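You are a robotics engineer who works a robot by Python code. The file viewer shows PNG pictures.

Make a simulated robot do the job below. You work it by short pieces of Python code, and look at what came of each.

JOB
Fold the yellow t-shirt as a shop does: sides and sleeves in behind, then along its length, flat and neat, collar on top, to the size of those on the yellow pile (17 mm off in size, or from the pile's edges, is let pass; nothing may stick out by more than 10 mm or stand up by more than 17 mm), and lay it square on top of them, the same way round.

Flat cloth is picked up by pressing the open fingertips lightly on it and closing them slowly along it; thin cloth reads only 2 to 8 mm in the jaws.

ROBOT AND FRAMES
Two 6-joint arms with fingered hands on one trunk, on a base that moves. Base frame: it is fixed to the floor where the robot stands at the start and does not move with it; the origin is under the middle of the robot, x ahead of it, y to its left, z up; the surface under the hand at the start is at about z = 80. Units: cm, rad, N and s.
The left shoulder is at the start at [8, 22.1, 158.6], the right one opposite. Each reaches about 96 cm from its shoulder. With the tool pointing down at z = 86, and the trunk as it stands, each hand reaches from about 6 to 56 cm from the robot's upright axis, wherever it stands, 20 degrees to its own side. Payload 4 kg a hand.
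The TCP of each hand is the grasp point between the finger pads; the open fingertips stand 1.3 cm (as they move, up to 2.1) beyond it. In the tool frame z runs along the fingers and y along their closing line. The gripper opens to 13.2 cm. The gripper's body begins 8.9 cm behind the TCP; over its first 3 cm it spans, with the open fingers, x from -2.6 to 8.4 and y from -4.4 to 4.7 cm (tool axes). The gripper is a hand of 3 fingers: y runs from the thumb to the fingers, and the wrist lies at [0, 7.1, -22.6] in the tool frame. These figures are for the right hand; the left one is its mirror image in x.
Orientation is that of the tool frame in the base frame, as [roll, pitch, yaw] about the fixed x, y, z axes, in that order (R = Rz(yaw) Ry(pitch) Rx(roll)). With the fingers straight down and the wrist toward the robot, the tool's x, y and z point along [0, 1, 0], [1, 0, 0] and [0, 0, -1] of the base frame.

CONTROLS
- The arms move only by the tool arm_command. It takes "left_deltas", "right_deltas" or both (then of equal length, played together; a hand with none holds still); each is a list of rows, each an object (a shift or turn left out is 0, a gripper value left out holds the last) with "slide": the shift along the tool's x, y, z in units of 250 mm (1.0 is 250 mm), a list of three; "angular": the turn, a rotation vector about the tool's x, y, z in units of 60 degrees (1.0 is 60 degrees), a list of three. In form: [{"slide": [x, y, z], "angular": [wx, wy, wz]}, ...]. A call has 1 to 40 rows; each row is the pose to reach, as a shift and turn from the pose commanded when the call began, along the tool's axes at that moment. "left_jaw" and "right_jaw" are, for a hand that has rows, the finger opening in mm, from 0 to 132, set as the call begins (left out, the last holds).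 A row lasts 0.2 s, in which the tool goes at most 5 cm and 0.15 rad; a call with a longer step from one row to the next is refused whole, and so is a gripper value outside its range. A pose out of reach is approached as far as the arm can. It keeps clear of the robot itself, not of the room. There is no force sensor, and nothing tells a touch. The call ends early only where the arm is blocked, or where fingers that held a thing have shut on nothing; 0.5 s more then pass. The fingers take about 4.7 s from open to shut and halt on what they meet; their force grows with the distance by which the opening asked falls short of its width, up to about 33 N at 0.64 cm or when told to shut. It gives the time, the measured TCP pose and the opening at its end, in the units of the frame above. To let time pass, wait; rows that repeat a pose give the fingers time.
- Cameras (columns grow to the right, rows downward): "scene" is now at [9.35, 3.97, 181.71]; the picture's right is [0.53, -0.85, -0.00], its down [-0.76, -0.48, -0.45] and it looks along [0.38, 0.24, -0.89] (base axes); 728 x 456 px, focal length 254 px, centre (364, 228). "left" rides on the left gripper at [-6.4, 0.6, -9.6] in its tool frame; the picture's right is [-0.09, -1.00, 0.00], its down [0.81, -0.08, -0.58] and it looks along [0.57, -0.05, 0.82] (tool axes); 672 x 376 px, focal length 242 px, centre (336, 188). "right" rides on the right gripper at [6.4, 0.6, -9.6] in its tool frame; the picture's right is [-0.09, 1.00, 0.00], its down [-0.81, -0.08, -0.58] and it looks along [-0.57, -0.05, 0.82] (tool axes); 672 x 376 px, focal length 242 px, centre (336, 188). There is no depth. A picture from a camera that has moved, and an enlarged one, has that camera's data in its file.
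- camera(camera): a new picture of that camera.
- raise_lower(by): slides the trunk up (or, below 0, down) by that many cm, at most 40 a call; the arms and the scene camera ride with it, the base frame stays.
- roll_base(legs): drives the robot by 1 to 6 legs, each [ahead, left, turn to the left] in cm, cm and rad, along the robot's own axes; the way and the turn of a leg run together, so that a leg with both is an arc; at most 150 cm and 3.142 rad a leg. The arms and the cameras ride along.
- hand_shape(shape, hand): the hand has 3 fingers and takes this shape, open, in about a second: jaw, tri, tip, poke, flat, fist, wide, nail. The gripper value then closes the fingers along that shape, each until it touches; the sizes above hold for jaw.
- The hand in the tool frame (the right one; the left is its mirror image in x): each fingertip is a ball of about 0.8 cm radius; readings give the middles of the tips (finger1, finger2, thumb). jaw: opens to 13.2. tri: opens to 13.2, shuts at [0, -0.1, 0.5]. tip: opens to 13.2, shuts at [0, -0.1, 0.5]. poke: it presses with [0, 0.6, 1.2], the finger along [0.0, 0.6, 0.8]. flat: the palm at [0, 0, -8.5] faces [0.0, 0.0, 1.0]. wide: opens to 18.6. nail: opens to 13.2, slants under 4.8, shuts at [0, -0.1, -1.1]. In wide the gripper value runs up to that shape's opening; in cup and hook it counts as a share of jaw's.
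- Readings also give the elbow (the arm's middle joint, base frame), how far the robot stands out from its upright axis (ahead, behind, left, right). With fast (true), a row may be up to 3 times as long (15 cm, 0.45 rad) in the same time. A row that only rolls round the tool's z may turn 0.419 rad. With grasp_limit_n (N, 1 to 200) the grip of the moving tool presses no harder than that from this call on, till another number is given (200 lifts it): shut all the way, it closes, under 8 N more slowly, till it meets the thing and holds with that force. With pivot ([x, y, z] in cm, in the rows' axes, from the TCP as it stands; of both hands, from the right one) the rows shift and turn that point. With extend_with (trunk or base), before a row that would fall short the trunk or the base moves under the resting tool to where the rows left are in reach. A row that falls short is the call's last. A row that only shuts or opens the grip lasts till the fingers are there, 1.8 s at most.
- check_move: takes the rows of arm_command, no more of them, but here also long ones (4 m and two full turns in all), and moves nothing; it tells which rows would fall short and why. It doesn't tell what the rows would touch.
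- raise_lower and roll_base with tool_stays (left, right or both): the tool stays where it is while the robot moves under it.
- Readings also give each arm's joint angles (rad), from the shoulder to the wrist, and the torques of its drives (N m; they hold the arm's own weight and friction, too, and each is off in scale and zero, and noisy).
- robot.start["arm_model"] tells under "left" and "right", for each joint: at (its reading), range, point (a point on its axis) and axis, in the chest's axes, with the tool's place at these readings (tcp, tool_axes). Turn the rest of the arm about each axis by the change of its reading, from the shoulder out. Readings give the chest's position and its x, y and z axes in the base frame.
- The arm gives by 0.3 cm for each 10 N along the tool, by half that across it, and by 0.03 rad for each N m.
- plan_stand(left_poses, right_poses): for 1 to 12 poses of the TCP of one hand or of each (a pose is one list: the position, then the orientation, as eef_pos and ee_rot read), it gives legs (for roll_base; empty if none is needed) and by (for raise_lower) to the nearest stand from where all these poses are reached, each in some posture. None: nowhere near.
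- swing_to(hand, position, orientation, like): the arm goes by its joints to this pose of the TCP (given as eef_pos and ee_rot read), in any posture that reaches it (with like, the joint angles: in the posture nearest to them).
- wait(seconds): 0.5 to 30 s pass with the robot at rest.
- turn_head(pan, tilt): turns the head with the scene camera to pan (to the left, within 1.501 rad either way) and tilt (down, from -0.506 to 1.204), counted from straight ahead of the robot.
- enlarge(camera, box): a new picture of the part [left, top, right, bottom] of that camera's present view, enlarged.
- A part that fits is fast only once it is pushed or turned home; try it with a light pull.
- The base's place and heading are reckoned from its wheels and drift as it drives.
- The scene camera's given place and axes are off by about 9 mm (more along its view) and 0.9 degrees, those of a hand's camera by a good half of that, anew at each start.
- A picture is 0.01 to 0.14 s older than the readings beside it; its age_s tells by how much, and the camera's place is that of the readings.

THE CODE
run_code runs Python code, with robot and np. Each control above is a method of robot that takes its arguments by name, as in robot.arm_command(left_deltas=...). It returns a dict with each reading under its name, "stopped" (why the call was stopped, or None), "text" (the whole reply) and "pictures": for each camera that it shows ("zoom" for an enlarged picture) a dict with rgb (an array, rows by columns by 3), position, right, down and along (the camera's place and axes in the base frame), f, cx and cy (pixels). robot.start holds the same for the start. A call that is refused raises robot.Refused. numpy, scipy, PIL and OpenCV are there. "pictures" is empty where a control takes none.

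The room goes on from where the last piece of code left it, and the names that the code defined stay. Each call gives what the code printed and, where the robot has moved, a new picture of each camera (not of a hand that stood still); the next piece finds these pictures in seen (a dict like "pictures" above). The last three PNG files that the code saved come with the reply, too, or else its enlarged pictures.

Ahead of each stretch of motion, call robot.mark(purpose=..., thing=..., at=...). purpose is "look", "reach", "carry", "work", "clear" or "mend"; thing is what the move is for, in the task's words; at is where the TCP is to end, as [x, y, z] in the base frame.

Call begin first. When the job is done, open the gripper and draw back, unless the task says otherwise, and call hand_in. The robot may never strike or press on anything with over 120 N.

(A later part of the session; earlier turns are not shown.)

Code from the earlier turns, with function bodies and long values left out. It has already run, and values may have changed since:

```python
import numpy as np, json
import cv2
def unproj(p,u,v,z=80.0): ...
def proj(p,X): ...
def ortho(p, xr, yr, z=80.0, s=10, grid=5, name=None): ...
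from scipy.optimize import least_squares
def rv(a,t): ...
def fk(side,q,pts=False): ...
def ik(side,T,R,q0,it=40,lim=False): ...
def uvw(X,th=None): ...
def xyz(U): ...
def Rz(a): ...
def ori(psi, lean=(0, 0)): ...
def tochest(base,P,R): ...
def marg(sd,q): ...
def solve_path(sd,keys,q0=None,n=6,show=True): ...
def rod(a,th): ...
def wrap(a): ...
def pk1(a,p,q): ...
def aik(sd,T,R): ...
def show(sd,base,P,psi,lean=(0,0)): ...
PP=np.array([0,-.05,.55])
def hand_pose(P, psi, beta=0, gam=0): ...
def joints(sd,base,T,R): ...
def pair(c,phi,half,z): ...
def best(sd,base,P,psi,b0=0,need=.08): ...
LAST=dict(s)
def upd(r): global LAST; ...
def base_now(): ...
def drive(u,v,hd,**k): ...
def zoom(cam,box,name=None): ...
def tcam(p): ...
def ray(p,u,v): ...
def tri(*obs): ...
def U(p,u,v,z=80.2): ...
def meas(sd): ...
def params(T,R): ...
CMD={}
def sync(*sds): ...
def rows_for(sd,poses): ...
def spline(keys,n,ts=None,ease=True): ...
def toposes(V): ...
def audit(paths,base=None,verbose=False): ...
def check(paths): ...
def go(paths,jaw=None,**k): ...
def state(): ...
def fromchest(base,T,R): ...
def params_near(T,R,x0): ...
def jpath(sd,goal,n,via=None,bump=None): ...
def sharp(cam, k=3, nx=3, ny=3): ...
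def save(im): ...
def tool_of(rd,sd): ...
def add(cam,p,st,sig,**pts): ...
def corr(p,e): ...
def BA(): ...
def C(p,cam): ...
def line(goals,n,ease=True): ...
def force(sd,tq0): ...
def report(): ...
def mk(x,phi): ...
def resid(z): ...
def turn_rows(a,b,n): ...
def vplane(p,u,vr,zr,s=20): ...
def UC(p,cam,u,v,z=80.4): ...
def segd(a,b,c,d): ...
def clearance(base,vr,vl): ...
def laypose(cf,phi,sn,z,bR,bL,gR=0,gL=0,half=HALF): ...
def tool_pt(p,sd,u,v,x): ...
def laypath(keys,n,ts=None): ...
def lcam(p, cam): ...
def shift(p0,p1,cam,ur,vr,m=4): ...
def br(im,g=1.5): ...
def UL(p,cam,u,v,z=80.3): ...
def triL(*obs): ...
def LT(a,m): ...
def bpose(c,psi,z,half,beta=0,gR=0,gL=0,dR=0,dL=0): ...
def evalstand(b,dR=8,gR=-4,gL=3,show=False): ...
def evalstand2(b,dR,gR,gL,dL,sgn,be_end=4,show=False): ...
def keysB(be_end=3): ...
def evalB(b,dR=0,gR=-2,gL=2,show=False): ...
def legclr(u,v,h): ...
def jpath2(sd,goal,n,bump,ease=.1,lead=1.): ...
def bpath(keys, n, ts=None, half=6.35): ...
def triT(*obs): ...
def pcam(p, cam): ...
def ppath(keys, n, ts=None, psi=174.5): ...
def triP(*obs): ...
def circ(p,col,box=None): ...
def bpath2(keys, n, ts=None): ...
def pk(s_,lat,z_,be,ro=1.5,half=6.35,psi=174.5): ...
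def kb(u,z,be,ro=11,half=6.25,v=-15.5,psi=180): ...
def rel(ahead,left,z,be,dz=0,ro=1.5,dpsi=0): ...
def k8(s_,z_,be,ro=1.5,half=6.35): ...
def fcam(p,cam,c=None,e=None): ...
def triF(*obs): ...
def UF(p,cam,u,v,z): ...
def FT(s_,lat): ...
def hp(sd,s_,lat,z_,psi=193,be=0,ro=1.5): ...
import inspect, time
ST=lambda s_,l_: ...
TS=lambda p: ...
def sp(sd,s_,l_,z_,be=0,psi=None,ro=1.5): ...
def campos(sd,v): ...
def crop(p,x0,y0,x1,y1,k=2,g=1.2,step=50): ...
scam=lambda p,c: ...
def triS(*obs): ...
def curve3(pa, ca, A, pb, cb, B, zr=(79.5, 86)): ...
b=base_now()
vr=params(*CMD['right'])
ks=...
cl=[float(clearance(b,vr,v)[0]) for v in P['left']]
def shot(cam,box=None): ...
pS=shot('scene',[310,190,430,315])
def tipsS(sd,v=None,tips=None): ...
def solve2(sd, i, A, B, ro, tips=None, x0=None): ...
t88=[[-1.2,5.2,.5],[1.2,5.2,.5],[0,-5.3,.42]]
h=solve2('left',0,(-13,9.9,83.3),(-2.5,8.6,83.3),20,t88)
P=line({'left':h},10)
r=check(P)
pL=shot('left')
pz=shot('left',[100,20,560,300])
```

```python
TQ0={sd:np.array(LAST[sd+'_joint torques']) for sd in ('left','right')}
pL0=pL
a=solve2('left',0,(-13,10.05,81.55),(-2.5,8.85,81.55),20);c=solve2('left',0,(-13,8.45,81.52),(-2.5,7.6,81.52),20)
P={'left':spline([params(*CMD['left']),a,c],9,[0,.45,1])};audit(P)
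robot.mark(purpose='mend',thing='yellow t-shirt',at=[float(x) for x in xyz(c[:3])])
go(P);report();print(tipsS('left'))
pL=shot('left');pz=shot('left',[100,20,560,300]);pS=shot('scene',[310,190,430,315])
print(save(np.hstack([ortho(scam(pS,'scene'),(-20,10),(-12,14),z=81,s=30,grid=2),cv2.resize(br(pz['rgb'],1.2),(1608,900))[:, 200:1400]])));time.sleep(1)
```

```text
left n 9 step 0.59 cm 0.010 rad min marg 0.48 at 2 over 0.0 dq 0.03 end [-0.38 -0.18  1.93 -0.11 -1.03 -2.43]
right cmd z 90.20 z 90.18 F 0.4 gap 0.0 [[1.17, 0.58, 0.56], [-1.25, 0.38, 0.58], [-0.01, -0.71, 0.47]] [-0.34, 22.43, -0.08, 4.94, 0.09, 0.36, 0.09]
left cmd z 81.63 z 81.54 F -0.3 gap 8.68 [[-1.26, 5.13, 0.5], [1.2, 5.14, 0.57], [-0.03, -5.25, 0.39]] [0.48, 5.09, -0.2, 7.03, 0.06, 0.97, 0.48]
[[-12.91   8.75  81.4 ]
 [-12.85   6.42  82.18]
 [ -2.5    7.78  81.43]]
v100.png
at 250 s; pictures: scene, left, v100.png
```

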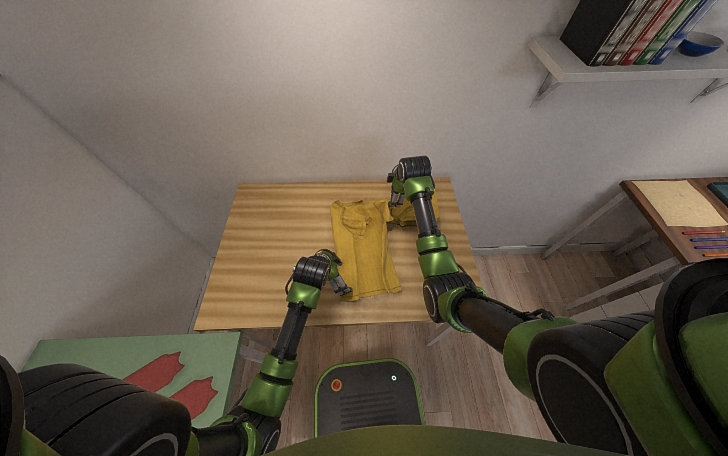

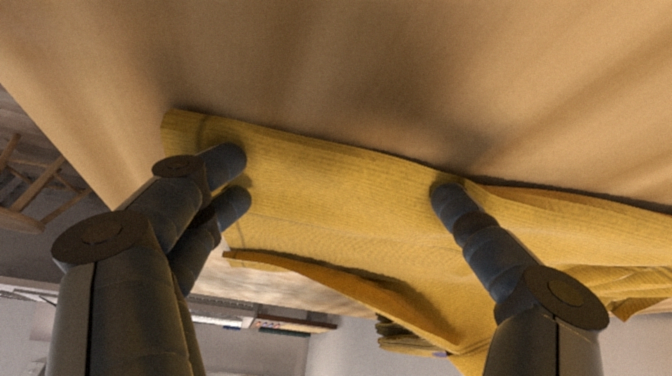

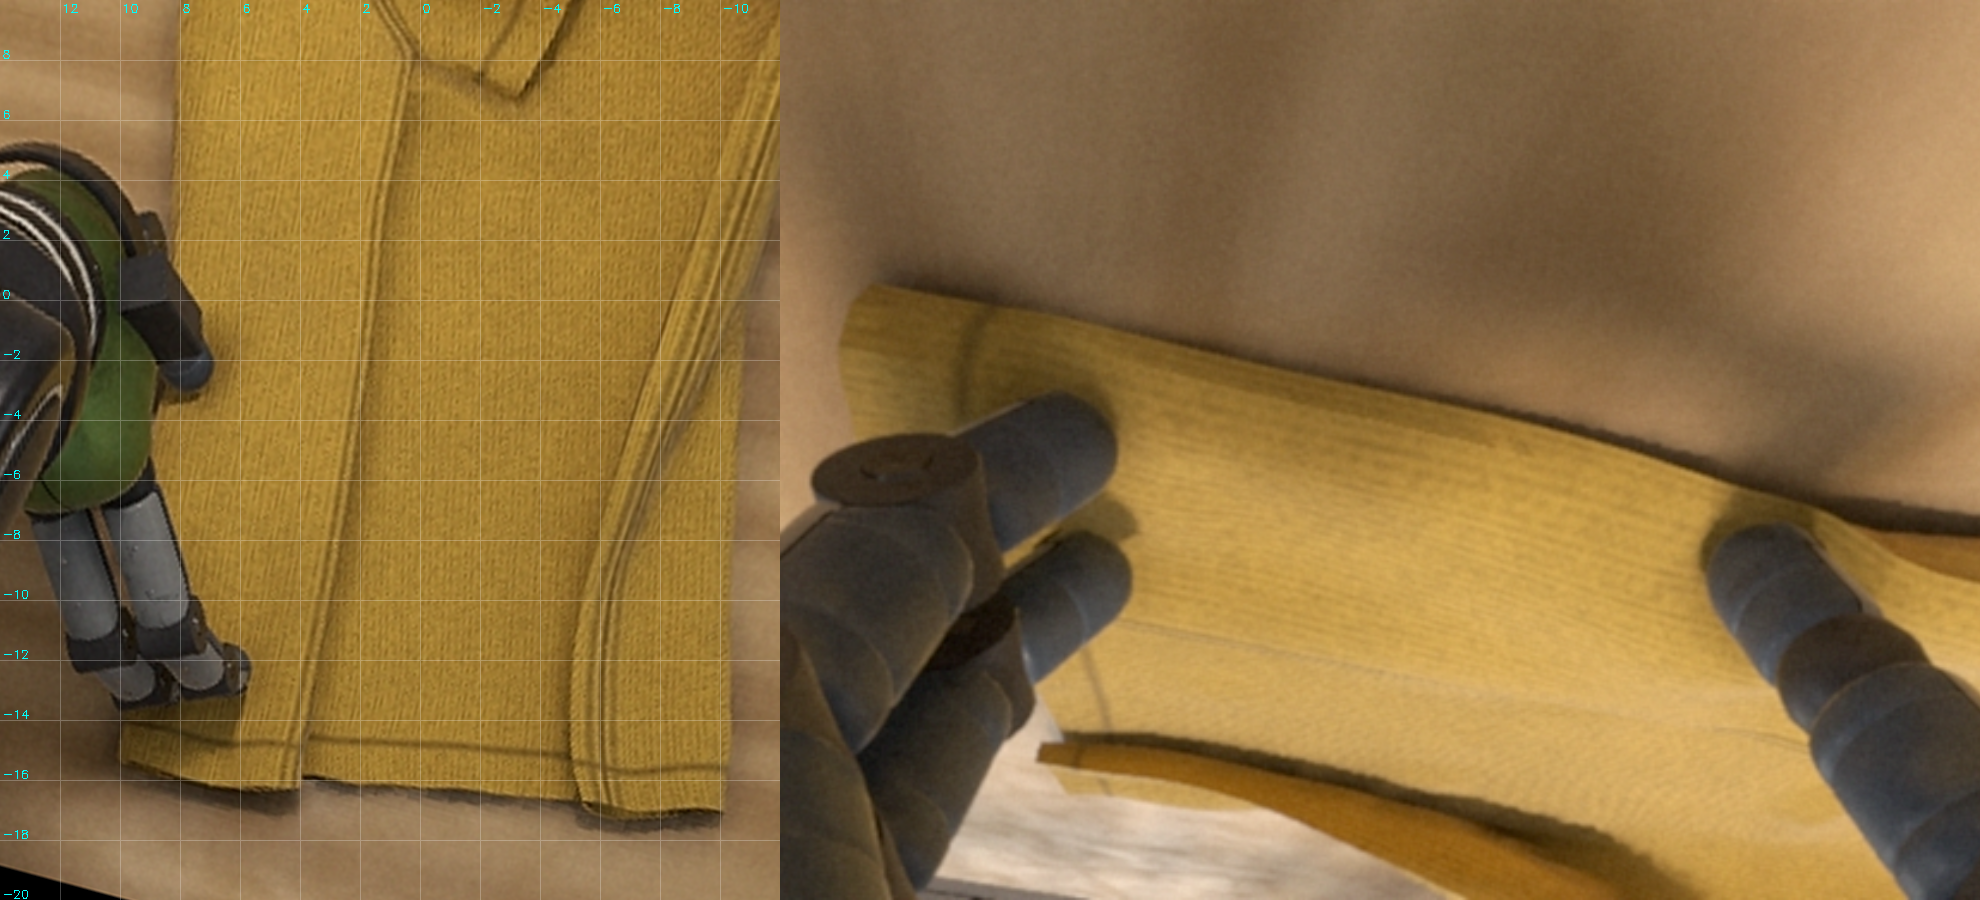

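```python
c2=solve2('left',0,(-13.2,5.85,81.56),(-2.6,6.2,81.56),20)
P=line({'left':c2},8);audit(P)
robot.mark(purpose='mend',thing='yellow t-shirt',at=[float(x) for x in xyz(c2[:3])])
go(P);report();print(tipsS('left'))
pL=shot('left');pz=shot('left',[100,20,560,300]);pS=shot('scene',[310,190,430,315])
print(save(np.hstack([ortho(scam(pS,'scene'),(-20,10),(-12,14),z=81,s=30,grid=2),cv2.resize(br(pz['rgb'],1.2),(1608,900))[:, 200:1400]])));time.sleep(1)
```

```text
left n 8 step 0.40 cm 0.024 rad min marg 0.59 at 0 over 0.0 dq 0.05 end [-0.47 -0.16  1.91 -0.27 -1.08 -2.19]
right cmd z 90.20 z 90.18 F -0.2 gap 0.0 [[1.17, 0.58, 0.56], [-1.25, 0.38, 0.58], [-0.01, -0.71, 0.47]] [-0.28, 22.91, -0.15, 5.18, 0.07, 0.41, 0.1]
left cmd z 81.68 z 81.61 F 0.1 gap 8.68 [[-1.26, 5.13, 0.5], [1.2, 5.14, 0.57], [-0.03, -5.25, 0.39]] [0.44, 5.66, -0.16, 6.73, -0.07, 0.89, 0.47]
[[-13.15   6.04  81.49]
 [-12.8    3.74  82.26]
 [ -2.71   6.38  81.49]]
v101.png
at 252 s; pictures: scene, left, v101.png
```

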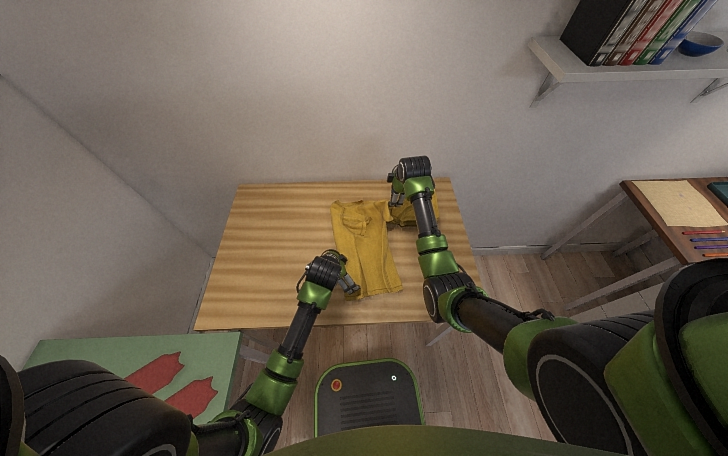

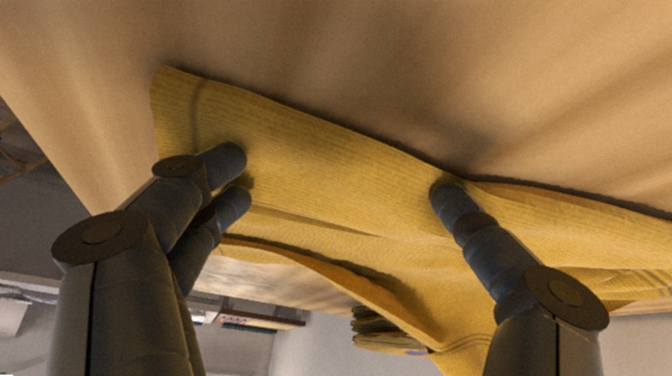

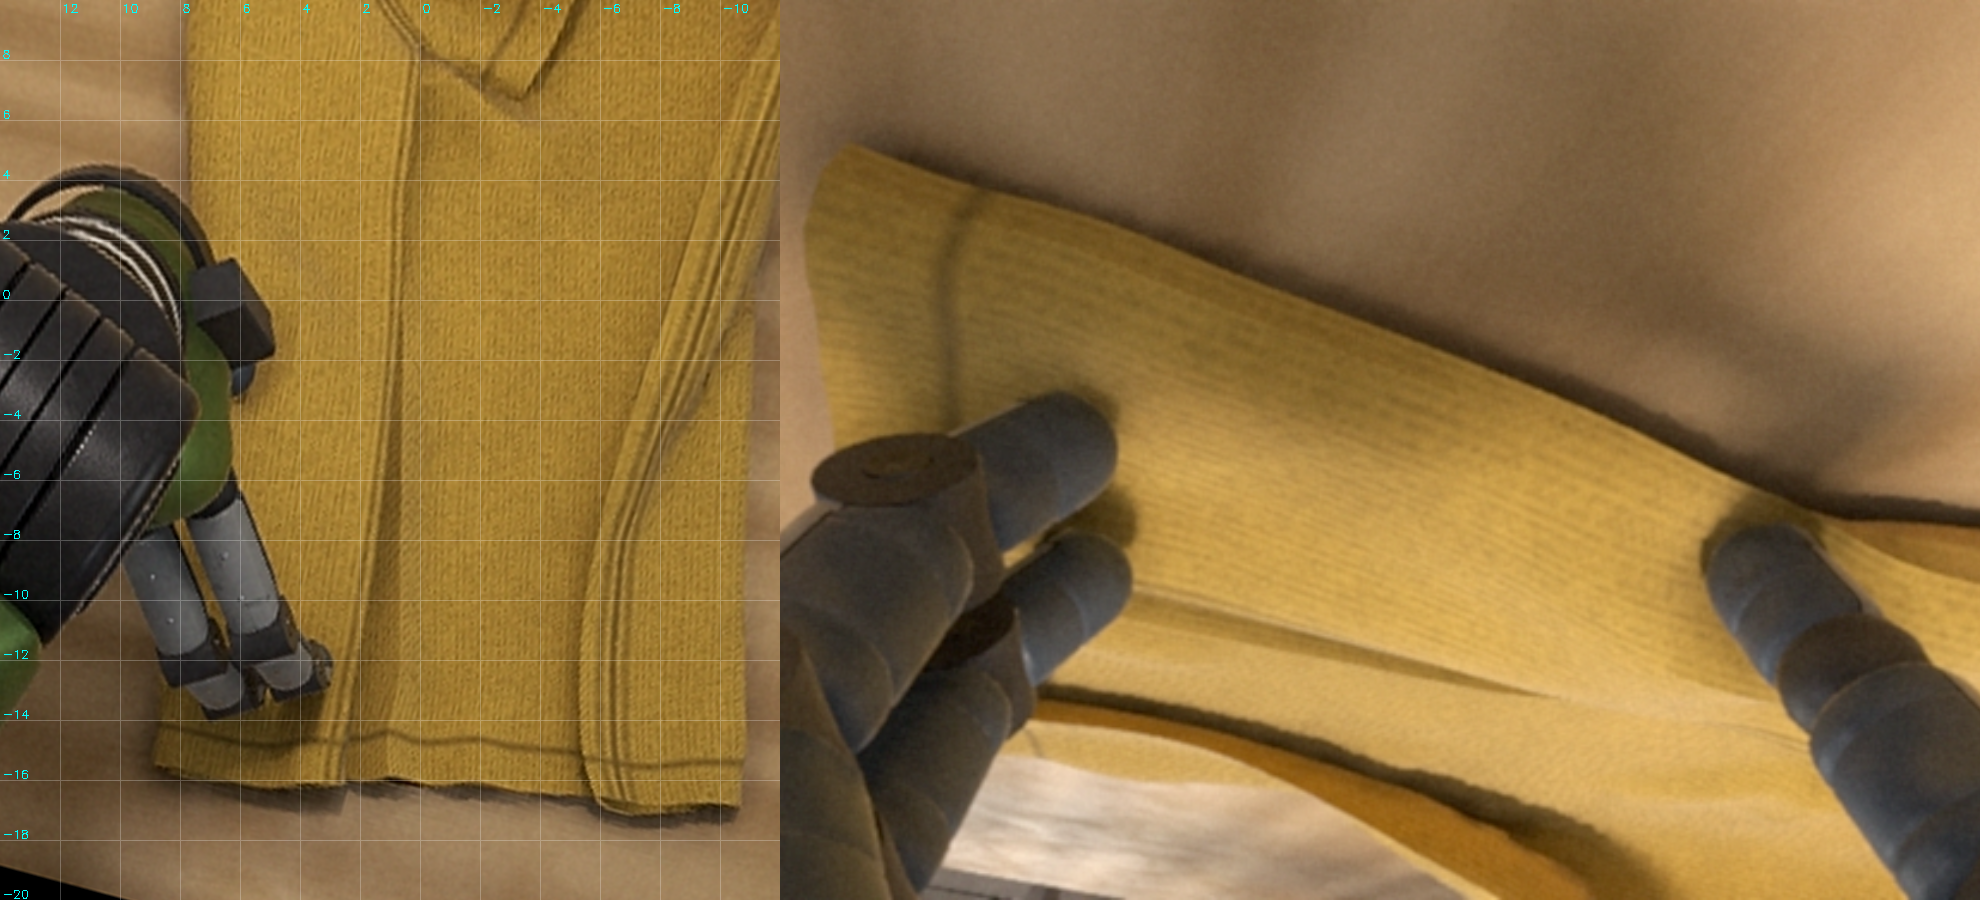

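```python
x0=params(*CMD['left']);print(x0,TS(x0))
k1=x0.copy();k1[2]+=2.2
k2=sp('left',-13.5,5.2,85.3,-12,198,10);k3=sp('left',-17.2,4.6,83.6,-28,193,0)
P={'left':spline([x0,k1,k2,k3],13,[0,.2,.62,1])};audit(P);r=check(P);assert 'every row' in r['text']
robot.mark(purpose='mend',thing='yellow t-shirt',at=[float(x) for x in xyz(k3[:3])])
go(P,jaw=28);print(tipsS('left'))
pL0=pL;pL=sharp('left');pS=shot('scene',[310,190,430,315])
print(save(np.hstack([ortho(scam(pS,'scene'),(-20,10),(-12,14),z=81,s=30,grid=2),br(pL['rgb'],1.2)[100:1000,500:1700]])));time.sleep(1)
```

```text
[  53.86    7.71   81.68 -158.64    2.89   20.  ] [-7.89  5.39]
left n 13 step 2.17 cm 0.121 rad min marg 0.49 at 6 over 0.0 dq 0.18 end [-1.17 -0.29  1.93 -1.16 -1.37 -1.73]
every row is in reach
left fingertips at the last pose, as now bent (base frame): [[37.8, 14.7, 81.1], [38.9, 12.5, 81.1], [46.5, 17.8, 86.1]]
[[-19.15   5.94  82.59]
 [-19.1    3.45  82.62]
 [-15.2    4.76  84.81]]
v102.png
at 255 s; pictures: scene, left, v102.png
```

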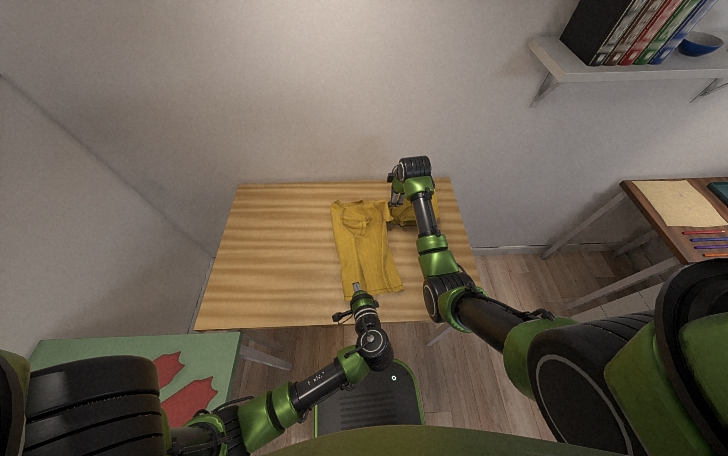

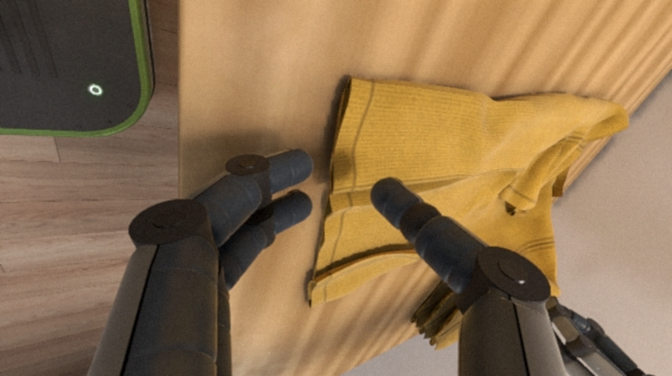

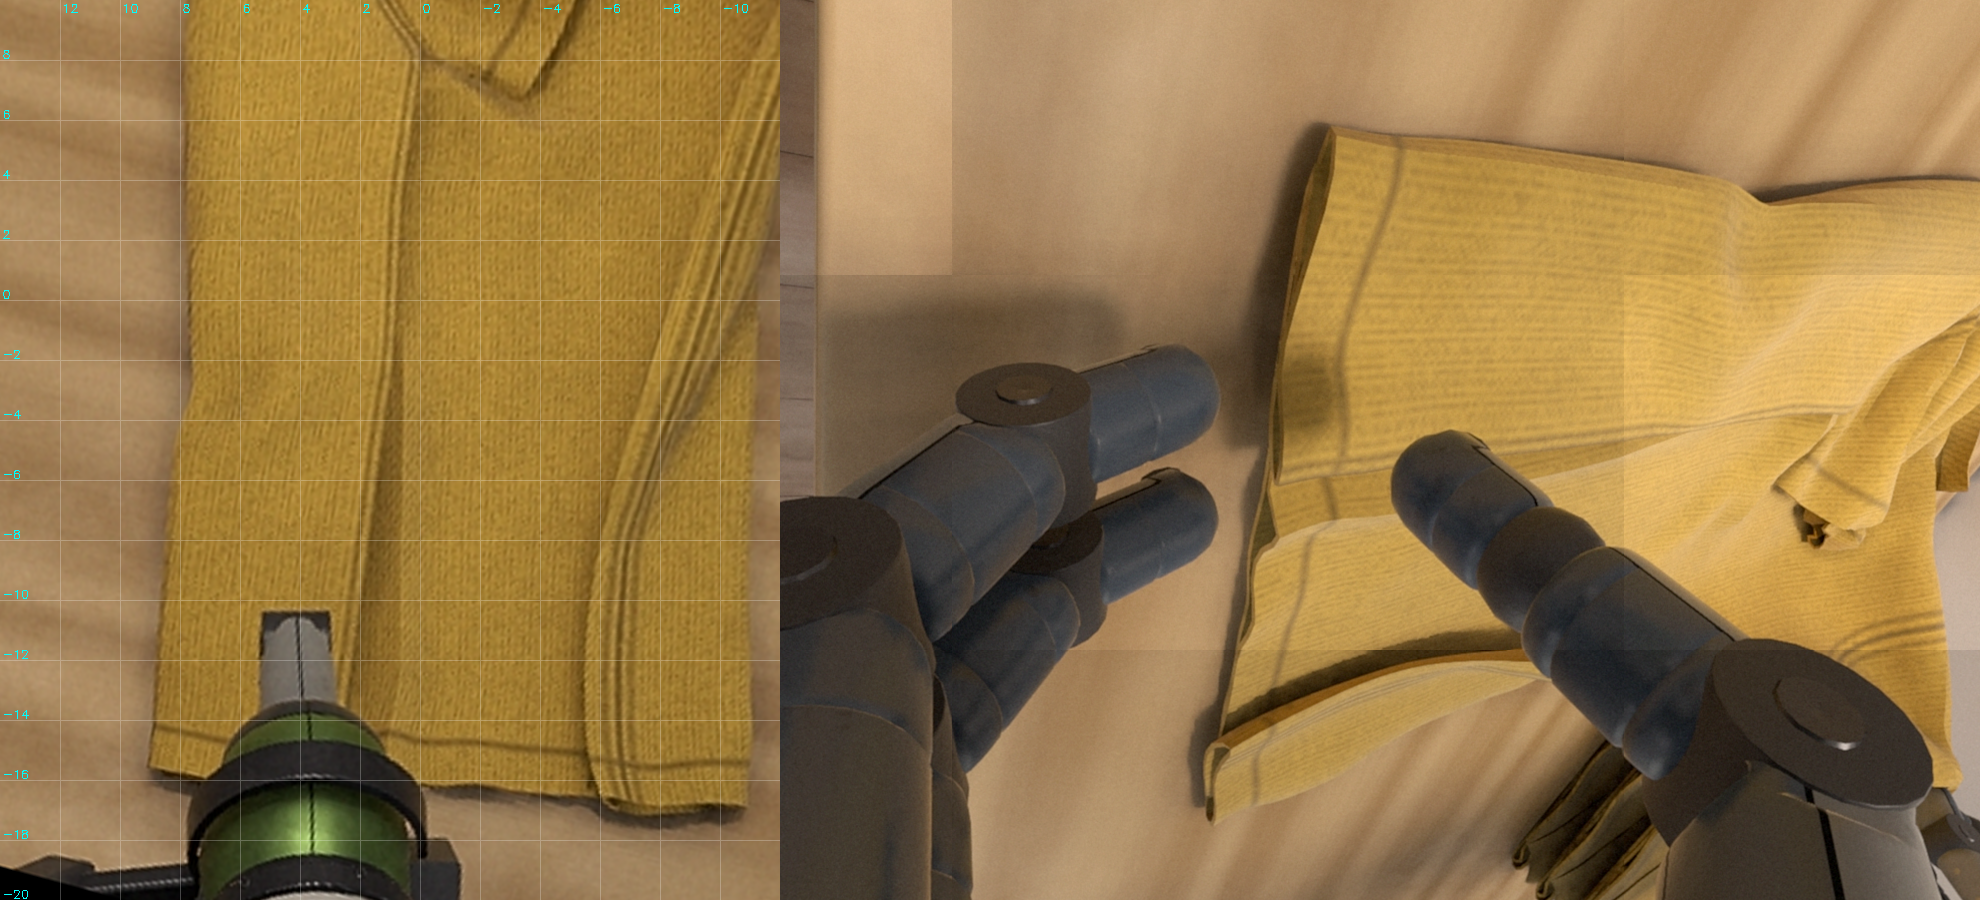

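```python
pz=shot('left',[290,65,400,215]);print(pz['f'],pz['cx'],pz['cy']);print(save(cv2.resize(br(pz['rgb'],1.3),None,fx=3,fy=3,interpolation=cv2.INTER_CUBIC)[:,600:1400]))
print(scam(pz,'left')['position']);time.sleep(1)
```

```text
607.8 313.4 308.3
v103.png
[-22.44  11.75  91.78]
at 255 s; pictures: v103.png
```

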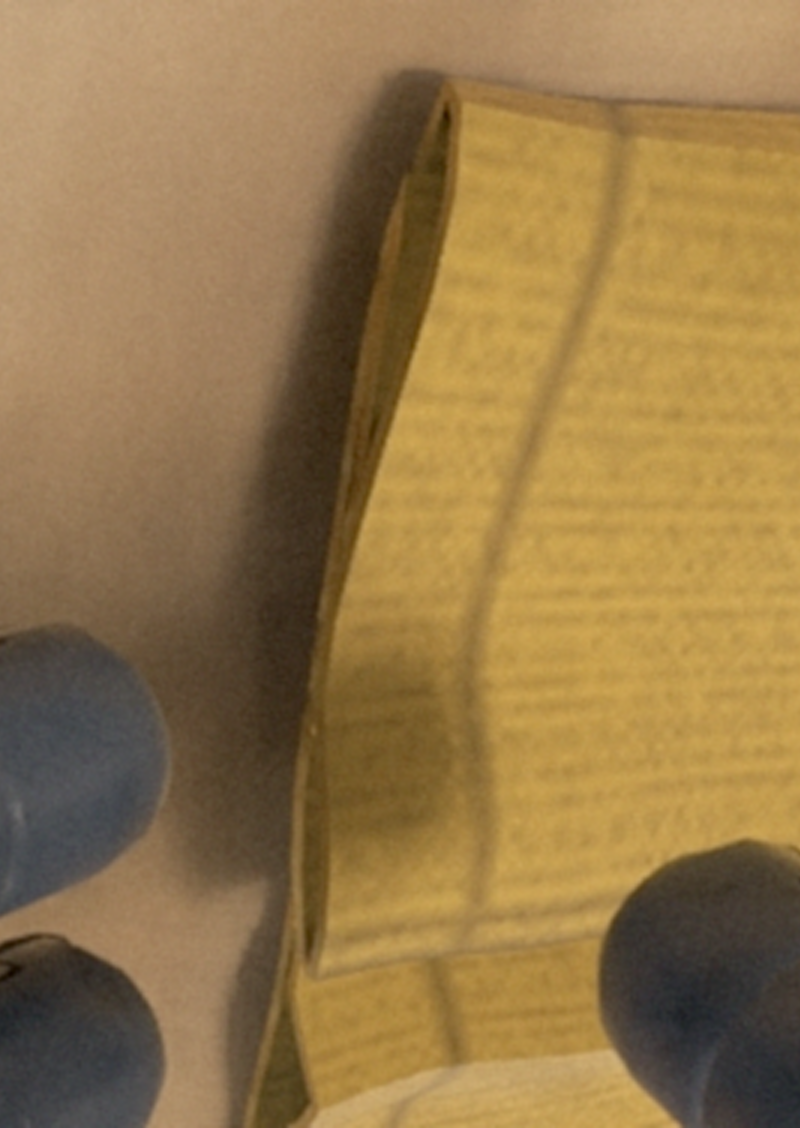

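```python
k3=sp('left',-17.9,-6.9,83.4,-28,193,0)
P=line({'left':k3},7);audit(P);r=check(P);assert 'every row' in r['text']
cl=[float(clearance(b,vr,v)[0]) for v in P['left']];print(cl);assert min(cl)>12
robot.mark(purpose='mend',thing='yellow t-shirt',at=[float(x) for x in xyz(k3[:3])])
go(P);print(tipsS('left'))
pL0=pL;pL=sharp('left')
print(save(np.hstack([crop(pL0,880,650,1300,1000,k=2,g=1.3),crop(pL,900,250,1400,600,k=2,g=1.3)])));print(save(br(pL['rgb'],1.3)));time.sleep(1)
```

```text
left n 7 step 2.60 cm 0.000 rad min marg 0.55 at 6 over 0.0 dq 0.07 end [-1.26  0.01  1.64 -1.17 -1.46 -1.7 ]
left hand would fall short: row 7 (row 7: the arm would meet the other arm; short by 1.0 cm and 0.0 rad; the last pose is in reach with the trunk moved by 5.0 cm; with extend_with the robot looks for a place from which the rows are in reach)
left fingertips at the last pose, as now bent (base frame): [[44.8, 5.3, 82.3], [46.0, 3.2, 82.4], [48.8, 6.1, 84.5]]
Traceback (most recent call last):
  File "code104", line 2, in <module>
    P=line({'left':k3},7);audit(P);r=check(P);assert 'every row' in r['text']
                                                     ^^^^^^^^^^^^^^^^^^^^^^^^
AssertionError
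at 255 s; pictures: scene
```

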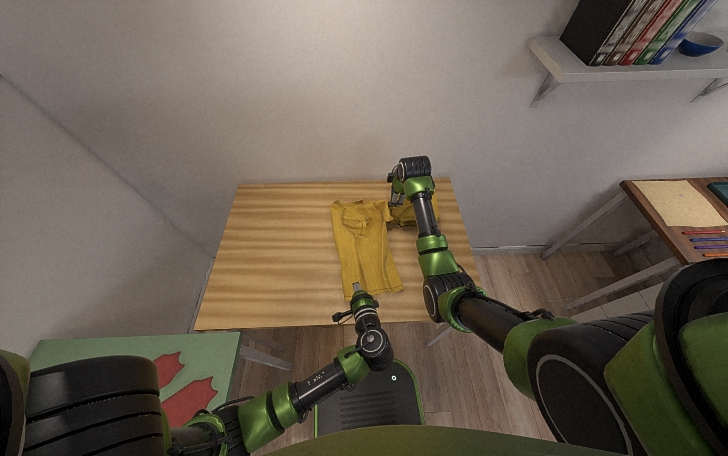

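```python
print('elbow R',TS(uvw(LAST['right_elbow'])) if 'right_elbow' in LAST else [k for k in LAST if 'elbow' in k], uvw(LAST['right_elbow'])[2] if 'right_elbow' in LAST else '')
print('fail case',clearance(b,vr,k3),clearance(b,vr,P['left'][-2]))
for psi in (193,180,168):
    for ro in (0,10,20):
        print(psi,ro,clearance(b,vr,sp('left',-15,-7.2,82.2,-28,psi,ro)))
for dz in (0,6):
  bb=(b[0],b[1],b[2],b[3]+dz)
  for psR,rR in ((180,8),(150,8),(150,-15),(130,0)):
    for psi,be,ro in ((180,-28,10),(170,-28,25),(170,-10,30),(193,-10,30)):
        print(dz,psR,rR,psi,be,ro,clearance(bb,sp('right',12,4,82.5,0,psR,rR),sp('left',-15,-2,82.2,be,psi,ro)))
```

```text
elbow R [-29.25 -14.17] 106.2
fail case (np.float64(10.9), [0.04, 0.0, 0.55, 0.0]) (np.float64(11.4), [0.04, 0.0, 0.55, 0.0])
193 0 (np.float64(10.4), [0.04, 0.0, 0.63, 0.0])
193 10 (np.float64(13.6), [0.04, 0.0, 0.71, 0.0])
193 20 (np.float64(17.1), [0.04, 0.0, 0.75, 0.0])
180 0 (np.float64(13.3), [0.04, 0.0, 0.71, 0.0])
180 10 (np.float64(16.4), [0.04, 0.0, 0.78, 0.0])
180 20 (np.float64(19.7), [0.04, 0.0, 0.76, 0.0])
168 0 (np.float64(15.8), [0.04, 0.0, 0.78, 0.0])
168 10 (np.float64(18.7), [0.04, 0.0, 0.75, 0.0])
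168 20 (np.float64(21.2), [0.04, 0.0, 0.73, 0.0])
0 180 8 180 -28 10 (np.float64(14.3), [0.5, 0.0, 0.69, 0.0])
0 180 8 170 -28 25 (np.float64(16.8), [0.5, 0.0, 0.66, 0.0])
0 180 8 170 -10 30 (np.float64(15.0), [0.5, 0.0, 0.24, 0.0])
0 180 8 193 -10 30 (np.float64(14.9), [0.5, 0.0, 0.62, 0.0])
0 150 8 180 -28 10 (np.float64(13.9), [0.8, 0.0, 0.69, 0.0])
0 150 8 170 -28 25 (np.float64(16.4), [0.8, 0.0, 0.66, 0.0])
0 150 8 170 -10 30 (np.float64(13.9), [0.8, 0.0, 0.24, 0.0])
0 150 8 193 -10 30 (np.float64(13.9), [0.8, 0.0, 0.62, 0.0])
0 150 -15 180 -28 10 (np.float64(26.1), [0.18, 0.87, 0.69, 0.0])
0 150 -15 170 -28 25 (np.float64(25.7), [0.18, 0.87, 0.66, 0.0])
0 150 -15 170 -10 30 (np.float64(20.8), [0.18, 0.87, 0.24, 0.0])
0 150 -15 193 -10 30 (np.float64(22.9), [0.18, 0.87, 0.62, 0.0])
0 130 0 180 -28 10 (np.float64(18.1), [0.58, 0.0, 0.69, 0.0])
0 130 0 170 -28 25 (np.float64(19.8), [0.58, 0.0, 0.66, 0.0])
0 130 0 170 -10 30 (np.float64(16.3), [0.58, 0.0, 0.24, 0.0])
0 130 0 193 -10 30 (np.float64(16.8), [0.58, 0.0, 0.62, 0.0])
6 180 8 180 -28 10 (np.float64(18.5), [0.57, 0.0, 0.84, 0.0])
6 180 8 170 -28 25 (np.float64(20.1), [0.57, 0.0, 0.8, 0.0])
6 180 8 170 -10 30 (np.float64(17.6), [0.57, 0.0, 0.17, 0.0])
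6 180 8 193 -10 30 (np.float64(18.0), [0.57, 0.0, 0.81, 0.0])
6 150 8 180 -28 10 (np.float64(18.8), [0.82, 0.0, 0.84, 0.0])
6 150 8 170 -28 25 (np.float64(20.1), [0.82, 0.0, 0.8, 0.0])
6 150 8 170 -10 30 (np.float64(16.8), [0.82, 0.0, 0.17, 0.0])
6 150 8 193 -10 30 (np.float64(17.5), [0.82, 0.0, 0.81, 0.0])
6 150 -15 180 -28 10 (np.float64(28.0), [0.18, 3.87, 0.84, 0.0])
6 150 -15 170 -28 25 (np.float64(27.1), [0.18, 3.87, 0.8, 0.0])
6 150 -15 170 -10 30 (np.float64(22.2), [0.18, 3.87, 0.17, 0.0])
6 150 -15 193 -10 30 (np.float64(24.6), [0.18, 3.87, 0.81, 0.0])
6 130 0 180 -28 10 (np.float64(27.5), [0.18, 0.86, 0.84, 0.0])
6 130 0 170 -28 25 (np.float64(26.7), [0.18, 0.86, 0.8, 0.0])
6 130 0 170 -10 30 (np.float64(22.2), [0.18, 0.86, 0.17, 0.0])
6 130 0 193 -10 30 (np.float64(24.6), [0.18, 0.86, 0.81, 0.0])
at 255 s; pictures: none, as the robot has not moved
```

```python
k3=sp('left',-17.9,-7.0,83.4,-28,178,3)
P=line({'left':k3},7);audit(P);r=check(P);assert 'every row' in r['text']
cl=[float(clearance(b,vr,v)[0]) for v in P['left']];print(cl);assert min(cl)>12
robot.mark(purpose='mend',thing='yellow t-shirt',at=[float(x) for x in xyz(k3[:3])])
go(P);print(tipsS('left'))
pL0=pL;pL=sharp('left')
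print(save(np.hstack([crop(pL0,880,650,1300,1000,k=2,g=1.3),crop(pL,900,250,1400,600,k=2,g=1.3)])));print(save(br(pL['rgb'],1.3)));time.sleep(1)
```

```text
left n 7 step 2.60 cm 0.065 rad min marg 0.64 at 0 over 0.0 dq 0.05 end [-1.21 -0.13  1.79 -1.1  -1.14 -1.81]
every row is in reach
left fingertips at the last pose, as now bent (base frame): [[45.0, 5.8, 82.3], [45.5, 3.5, 82.4], [49.1, 5.5, 84.5]]
[20.0, 19.2, 18.1, 16.7, 15.5, 14.7, 14.3]
[[-19.46  -5.15  82.36]
 [-20.12  -7.55  82.49]
 [-15.96  -7.31  84.61]]
v104.png
v105.png
at 257 s; pictures: scene, left, v104.png
```

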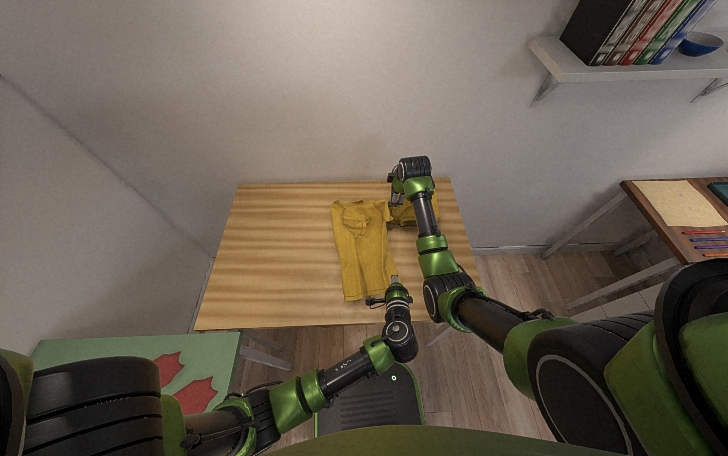

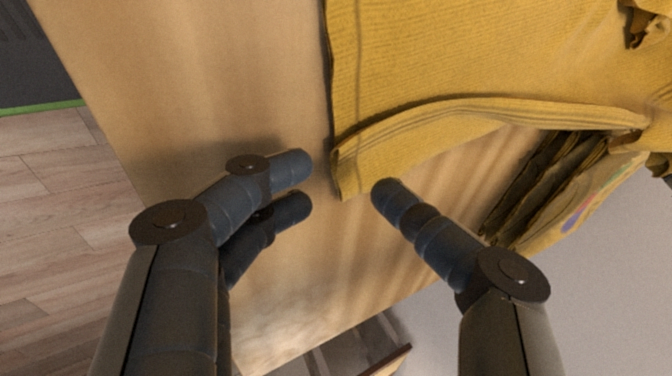

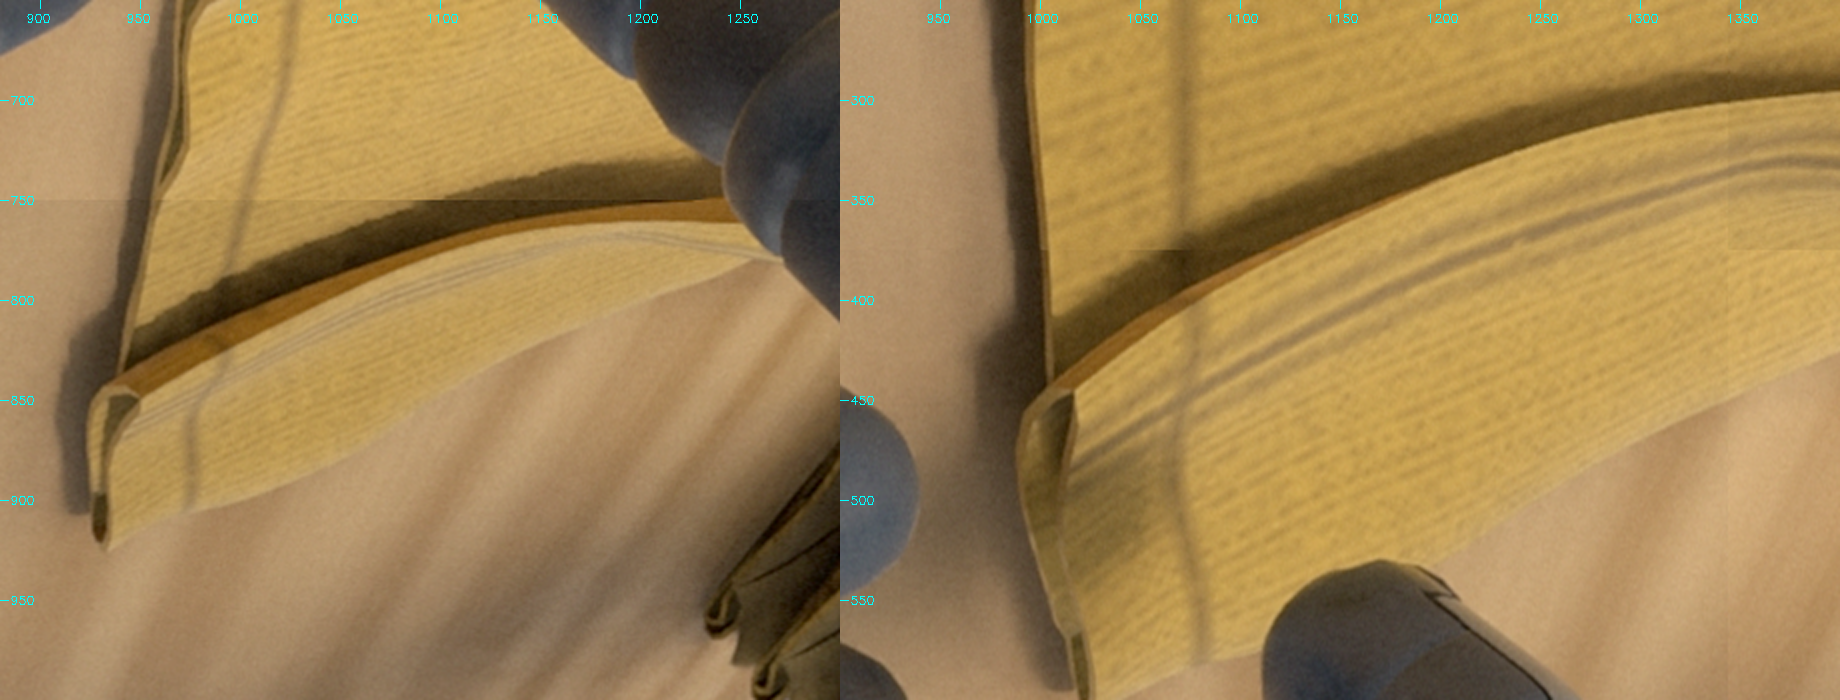

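```python
print('loop top',triS((pL0,'left',949,848),(pL,'left',1018,446)))
print('loop low',triS((pL0,'left',931,843),(pL,'left',993,456)))
print('seam/stitch',triS((pL0,'left',981,852),(pL,'left',1073,450)))
print('fold',triS((pL0,'left',933,924),(pL,'left',1023,604)))
print('inner',triS((pL0,'left',929,896),(pL,'left',1018,566)))
print('upper rim');curve3(pL,'left',[(1016,470),(1011,495),(1011,530),(1016,555)],pL0,'left',[(949,848),(946,858),(938,870),(934,885),(934,905),(934,922)])
print('body hem');curve3(pL,'left',[(1002,380),(1004,420)],pL0,'left',[(958,742),(950,785),(944,815),(940,835)])
```

```text
loop top (array([-16.78,  -5.72,  81.65]), 0.02)
loop low (array([-17.03,  -6.18,  81.04]), 0.01)
seam/stitch (array([-15.9 ,  -6.03,  81.94]), 0.06)
fold (array([-16.98,  -9.98,  81.32]), 0.06)
inner (array([-16.8 ,  -9.43,  80.74]), 0.02)
upper rim
(1016, 470) [-16.82  -6.26  81.57] 0.1
(1011, 495) [-16.95  -6.86  81.45] 0.1
(1011, 530) [-17.14  -7.51  81.63] 0.1
(1016, 555) [-17.23  -7.91  81.9 ] 0.2
body hem
(1002, 380) [-16.43  -5.02  80.61] 0.0
(1004, 420) [-16.55  -5.77  80.7 ] 0.1
at 257 s; pictures: none, as the robot has not moved
```

```python
TQ0={sd:np.array(LAST[sd+'_joint torques']) for sd in ('left','right')}
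k2=sp('left',-17.0,-7.2,82.5,-28,180,2);k3=sp('left',-14.3,-7.7,82.5,-28,180,2)
P={'left':spline([params(*CMD['left']),k2,k3],8,[0,.35,1])};audit(P);r=check(P);assert 'every row' in r['text']
print(tipsS('left',k2),tipsS('left',k3),clearance(b,vr,k3))
robot.mark(purpose='mend',thing='yellow t-shirt',at=[float(x) for x in xyz(k3[:3])])
go(P);report()
pz=shot('left',[200,50,480,260]);print(save(cv2.resize(br(pz['rgb'],1.3),None,fx=2,fy=2,interpolation=cv2.INTER_CUBIC)));time.sleep(1)
```

```text
left n 8 step 0.77 cm 2.361 rad min marg -0.29 at 1 over 1.5 dq 1.86 end [-1.13 -0.06  1.7  -1.1  -1.1  -1.82]
left hand would fall short: row 1, 2, 3 (row 1: joint 6 at its end (1 is at the shoulder); short by 0.5 cm and 0.716 rad; another posture of the arm reaches the last pose; with extend_with the robot looks for a place from which the rows are in reach)
left fingertips at the last pose, as now bent (base frame): [[48.5, 6.8, 81.4], [49.1, 4.5, 81.5], [52.6, 6.6, 83.6]]
Traceback (most recent call last):
  File "code108", line 3, in <module>
    P={'left':spline([params(*CMD['left']),k2,k3],8,[0,.35,1])};audit(P);r=check(P);assert 'every row' in r['text']
                                                                                           ^^^^^^^^^^^^^^^^^^^^^^^^
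AssertionError
at 257 s; pictures: scene
```

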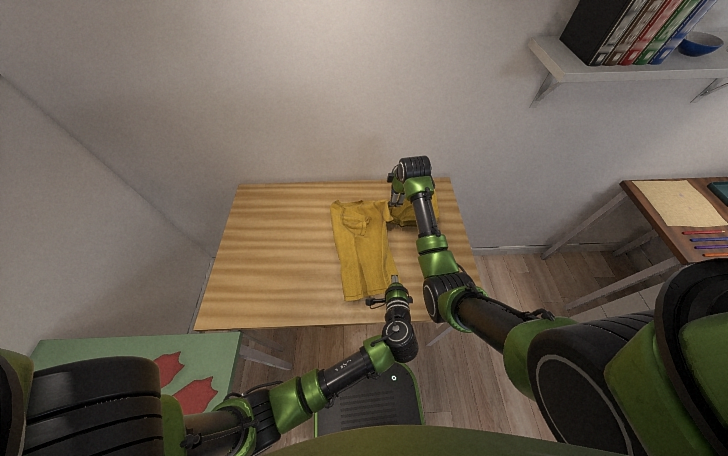

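```python
def cur(sd):
    x=params(*CMD[sd]);x[3]=x[3]%360-360;return x
P={'left':spline([cur('left'),k2,k3],8,[0,.35,1])};audit(P);r=check(P);assert 'every row' in r['text']
print(tipsS('left',k2),tipsS('left',k3),clearance(b,vr,k3))
robot.mark(purpose='mend',thing='yellow t-shirt',at=[float(x) for x in xyz(k3[:3])])
go(P);report()
pz=shot('left',[200,50,480,260]);print(save(cv2.resize(br(pz['rgb'],1.3),None,fx=2,fy=2,interpolation=cv2.INTER_CUBIC)));time.sleep(1)
```

```text
left n 8 step 0.77 cm 0.017 rad min marg 0.66 at 0 over 0.0 dq 0.02 end [-1.13 -0.06  1.7  -1.1  -1.1  -1.82]
every row is in reach
left fingertips at the last pose, as now bent (base frame): [[48.5, 6.8, 81.4], [49.1, 4.5, 81.5], [52.6, 6.6, 83.6]]
[[-18.65  -5.54  81.49]
 [-19.21  -7.97  81.58]
 [-15.09  -7.59  83.73]] [[-15.95  -6.04  81.49]
 [-16.51  -8.47  81.58]
 [-12.39  -8.09  83.73]] (np.float64(13.2), [0.04, 0.0, 0.74, 0.0])
right cmd z 90.20 z 90.17 F -0.3 gap 0.0 [[1.17, 0.58, 0.56], [-1.25, 0.38, 0.58], [-0.01, -0.71, 0.47]] [-0.33, 22.71, -0.13, 5.17, 0.11, 0.35, 0.09]
left cmd z 82.50 z 82.45 F -0.4 gap 2.81 [[-1.23, 2.18, 0.47], [1.26, 2.13, 0.48], [-0.05, -2.35, 0.38]] [0.96, 7.48, -0.14, 6.72, -0.97, 0.58, 0.42]
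v106.png
at 259 s; pictures: scene, left, v106.png
```

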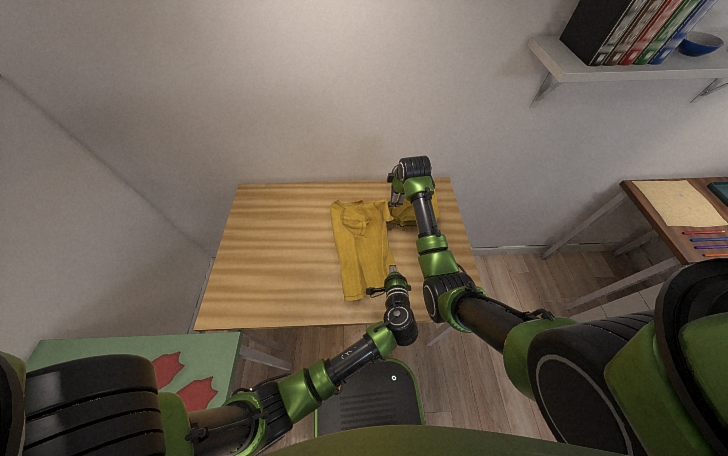

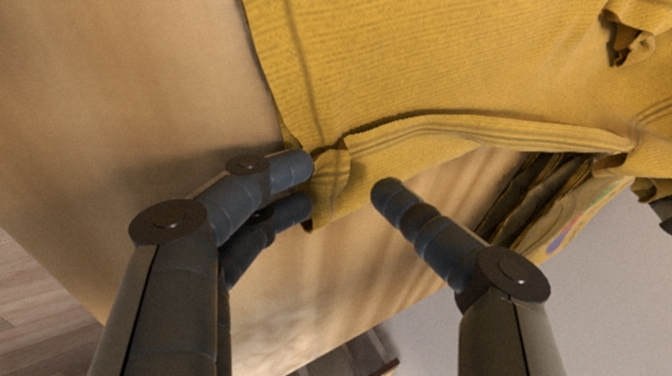

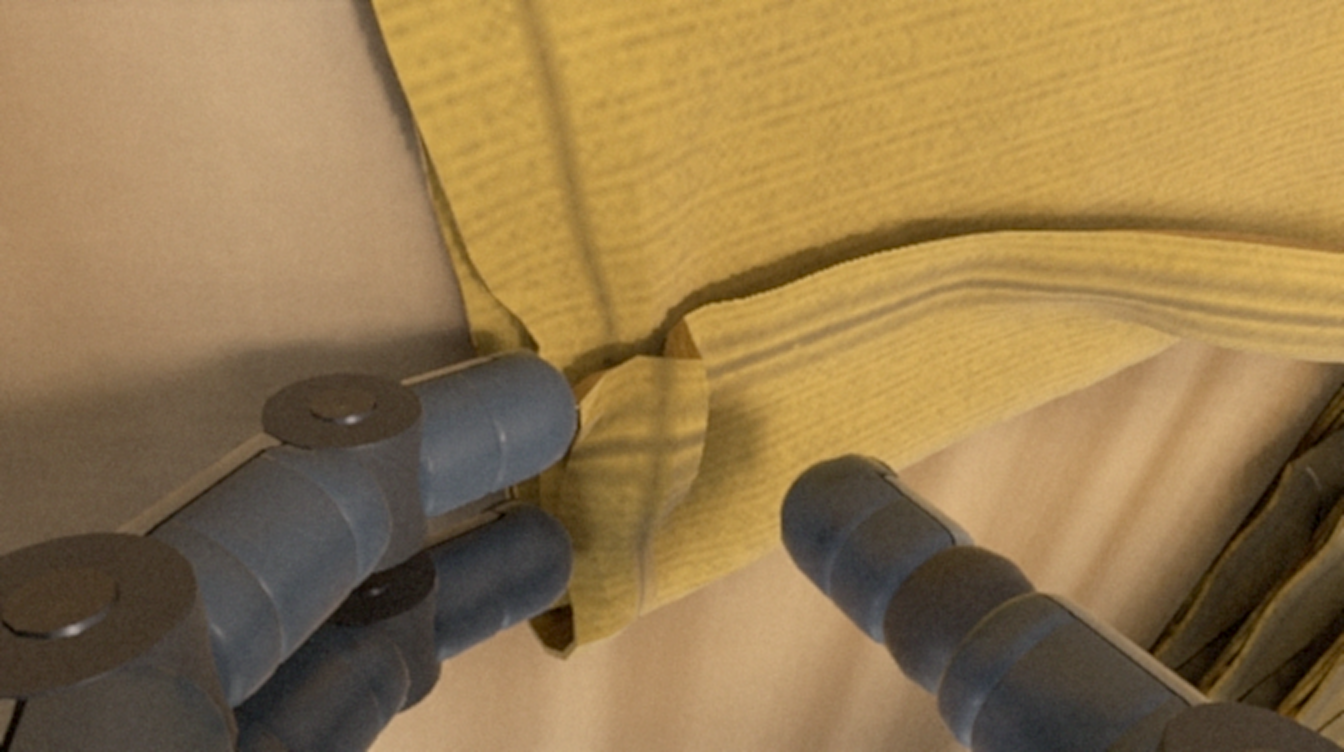

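```python
k4=sp('left',-14.95,-7.55,82.12,-28,180,2)
V=spline([k3,k4],6,ease=False);P={'left':np.vstack([V,np.tile(V[-1],(2,1))])}
go(P,jaw=0,grasp_limit_n=14);report()
k5=sp('left',-15.0,-7.0,84.0,-28,180,4)
robot.mark(purpose='mend',thing='yellow t-shirt',at=[float(x) for x in xyz(k5[:3])])
go(line({'left':k5},4),grasp_limit_n=20);report()
pz=shot('left',[200,50,480,260]);pS=shot('scene',[310,190,430,315]);print(save(cv2.resize(br(pz['rgb'],1.3),None,fx=2,fy=2,interpolation=cv2.INTER_CUBIC)))
print(save(ortho(scam(pS,'scene'),(-20,28),(-16,16),z=81,s=20,grid=2)));time.sleep(1)
```

```text
right cmd z 90.20 z 90.17 F -0.3 gap 0.0 [[1.17, 0.58, 0.56], [-1.25, 0.38, 0.58], [-0.01, -0.71, 0.47]] [-0.19, 22.62, -0.29, 5.11, 0.11, 0.39, 0.11]
left cmd z 82.12 z 82.09 F -0.2 gap 0.0 [[-1.22, 0.29, 0.55], [1.16, 0.41, 0.54], [0.04, -0.2, 0.36]] [0.93, 6.49, -0.25, 7.08, -0.92, 0.49, 0.43]
right cmd z 90.20 z 90.17 F -0.2 gap 0.0 [[1.17, 0.58, 0.56], [-1.25, 0.38, 0.58], [-0.01, -0.71, 0.47]] [-0.38, 22.84, -0.13, 5.05, 0.09, 0.35, 0.11]
left cmd z 84.00 z 83.95 F -0.4 gap 0.0 [[-1.22, 0.29, 0.55], [1.16, 0.41, 0.54], [-0.02, -0.24, 0.42]] [0.16, 6.58, -0.24, 6.68, -1.03, 0.51, 0.48]
v107.png
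v108.png
at 264 s; pictures: scene, left, v107.png, v108.png
```

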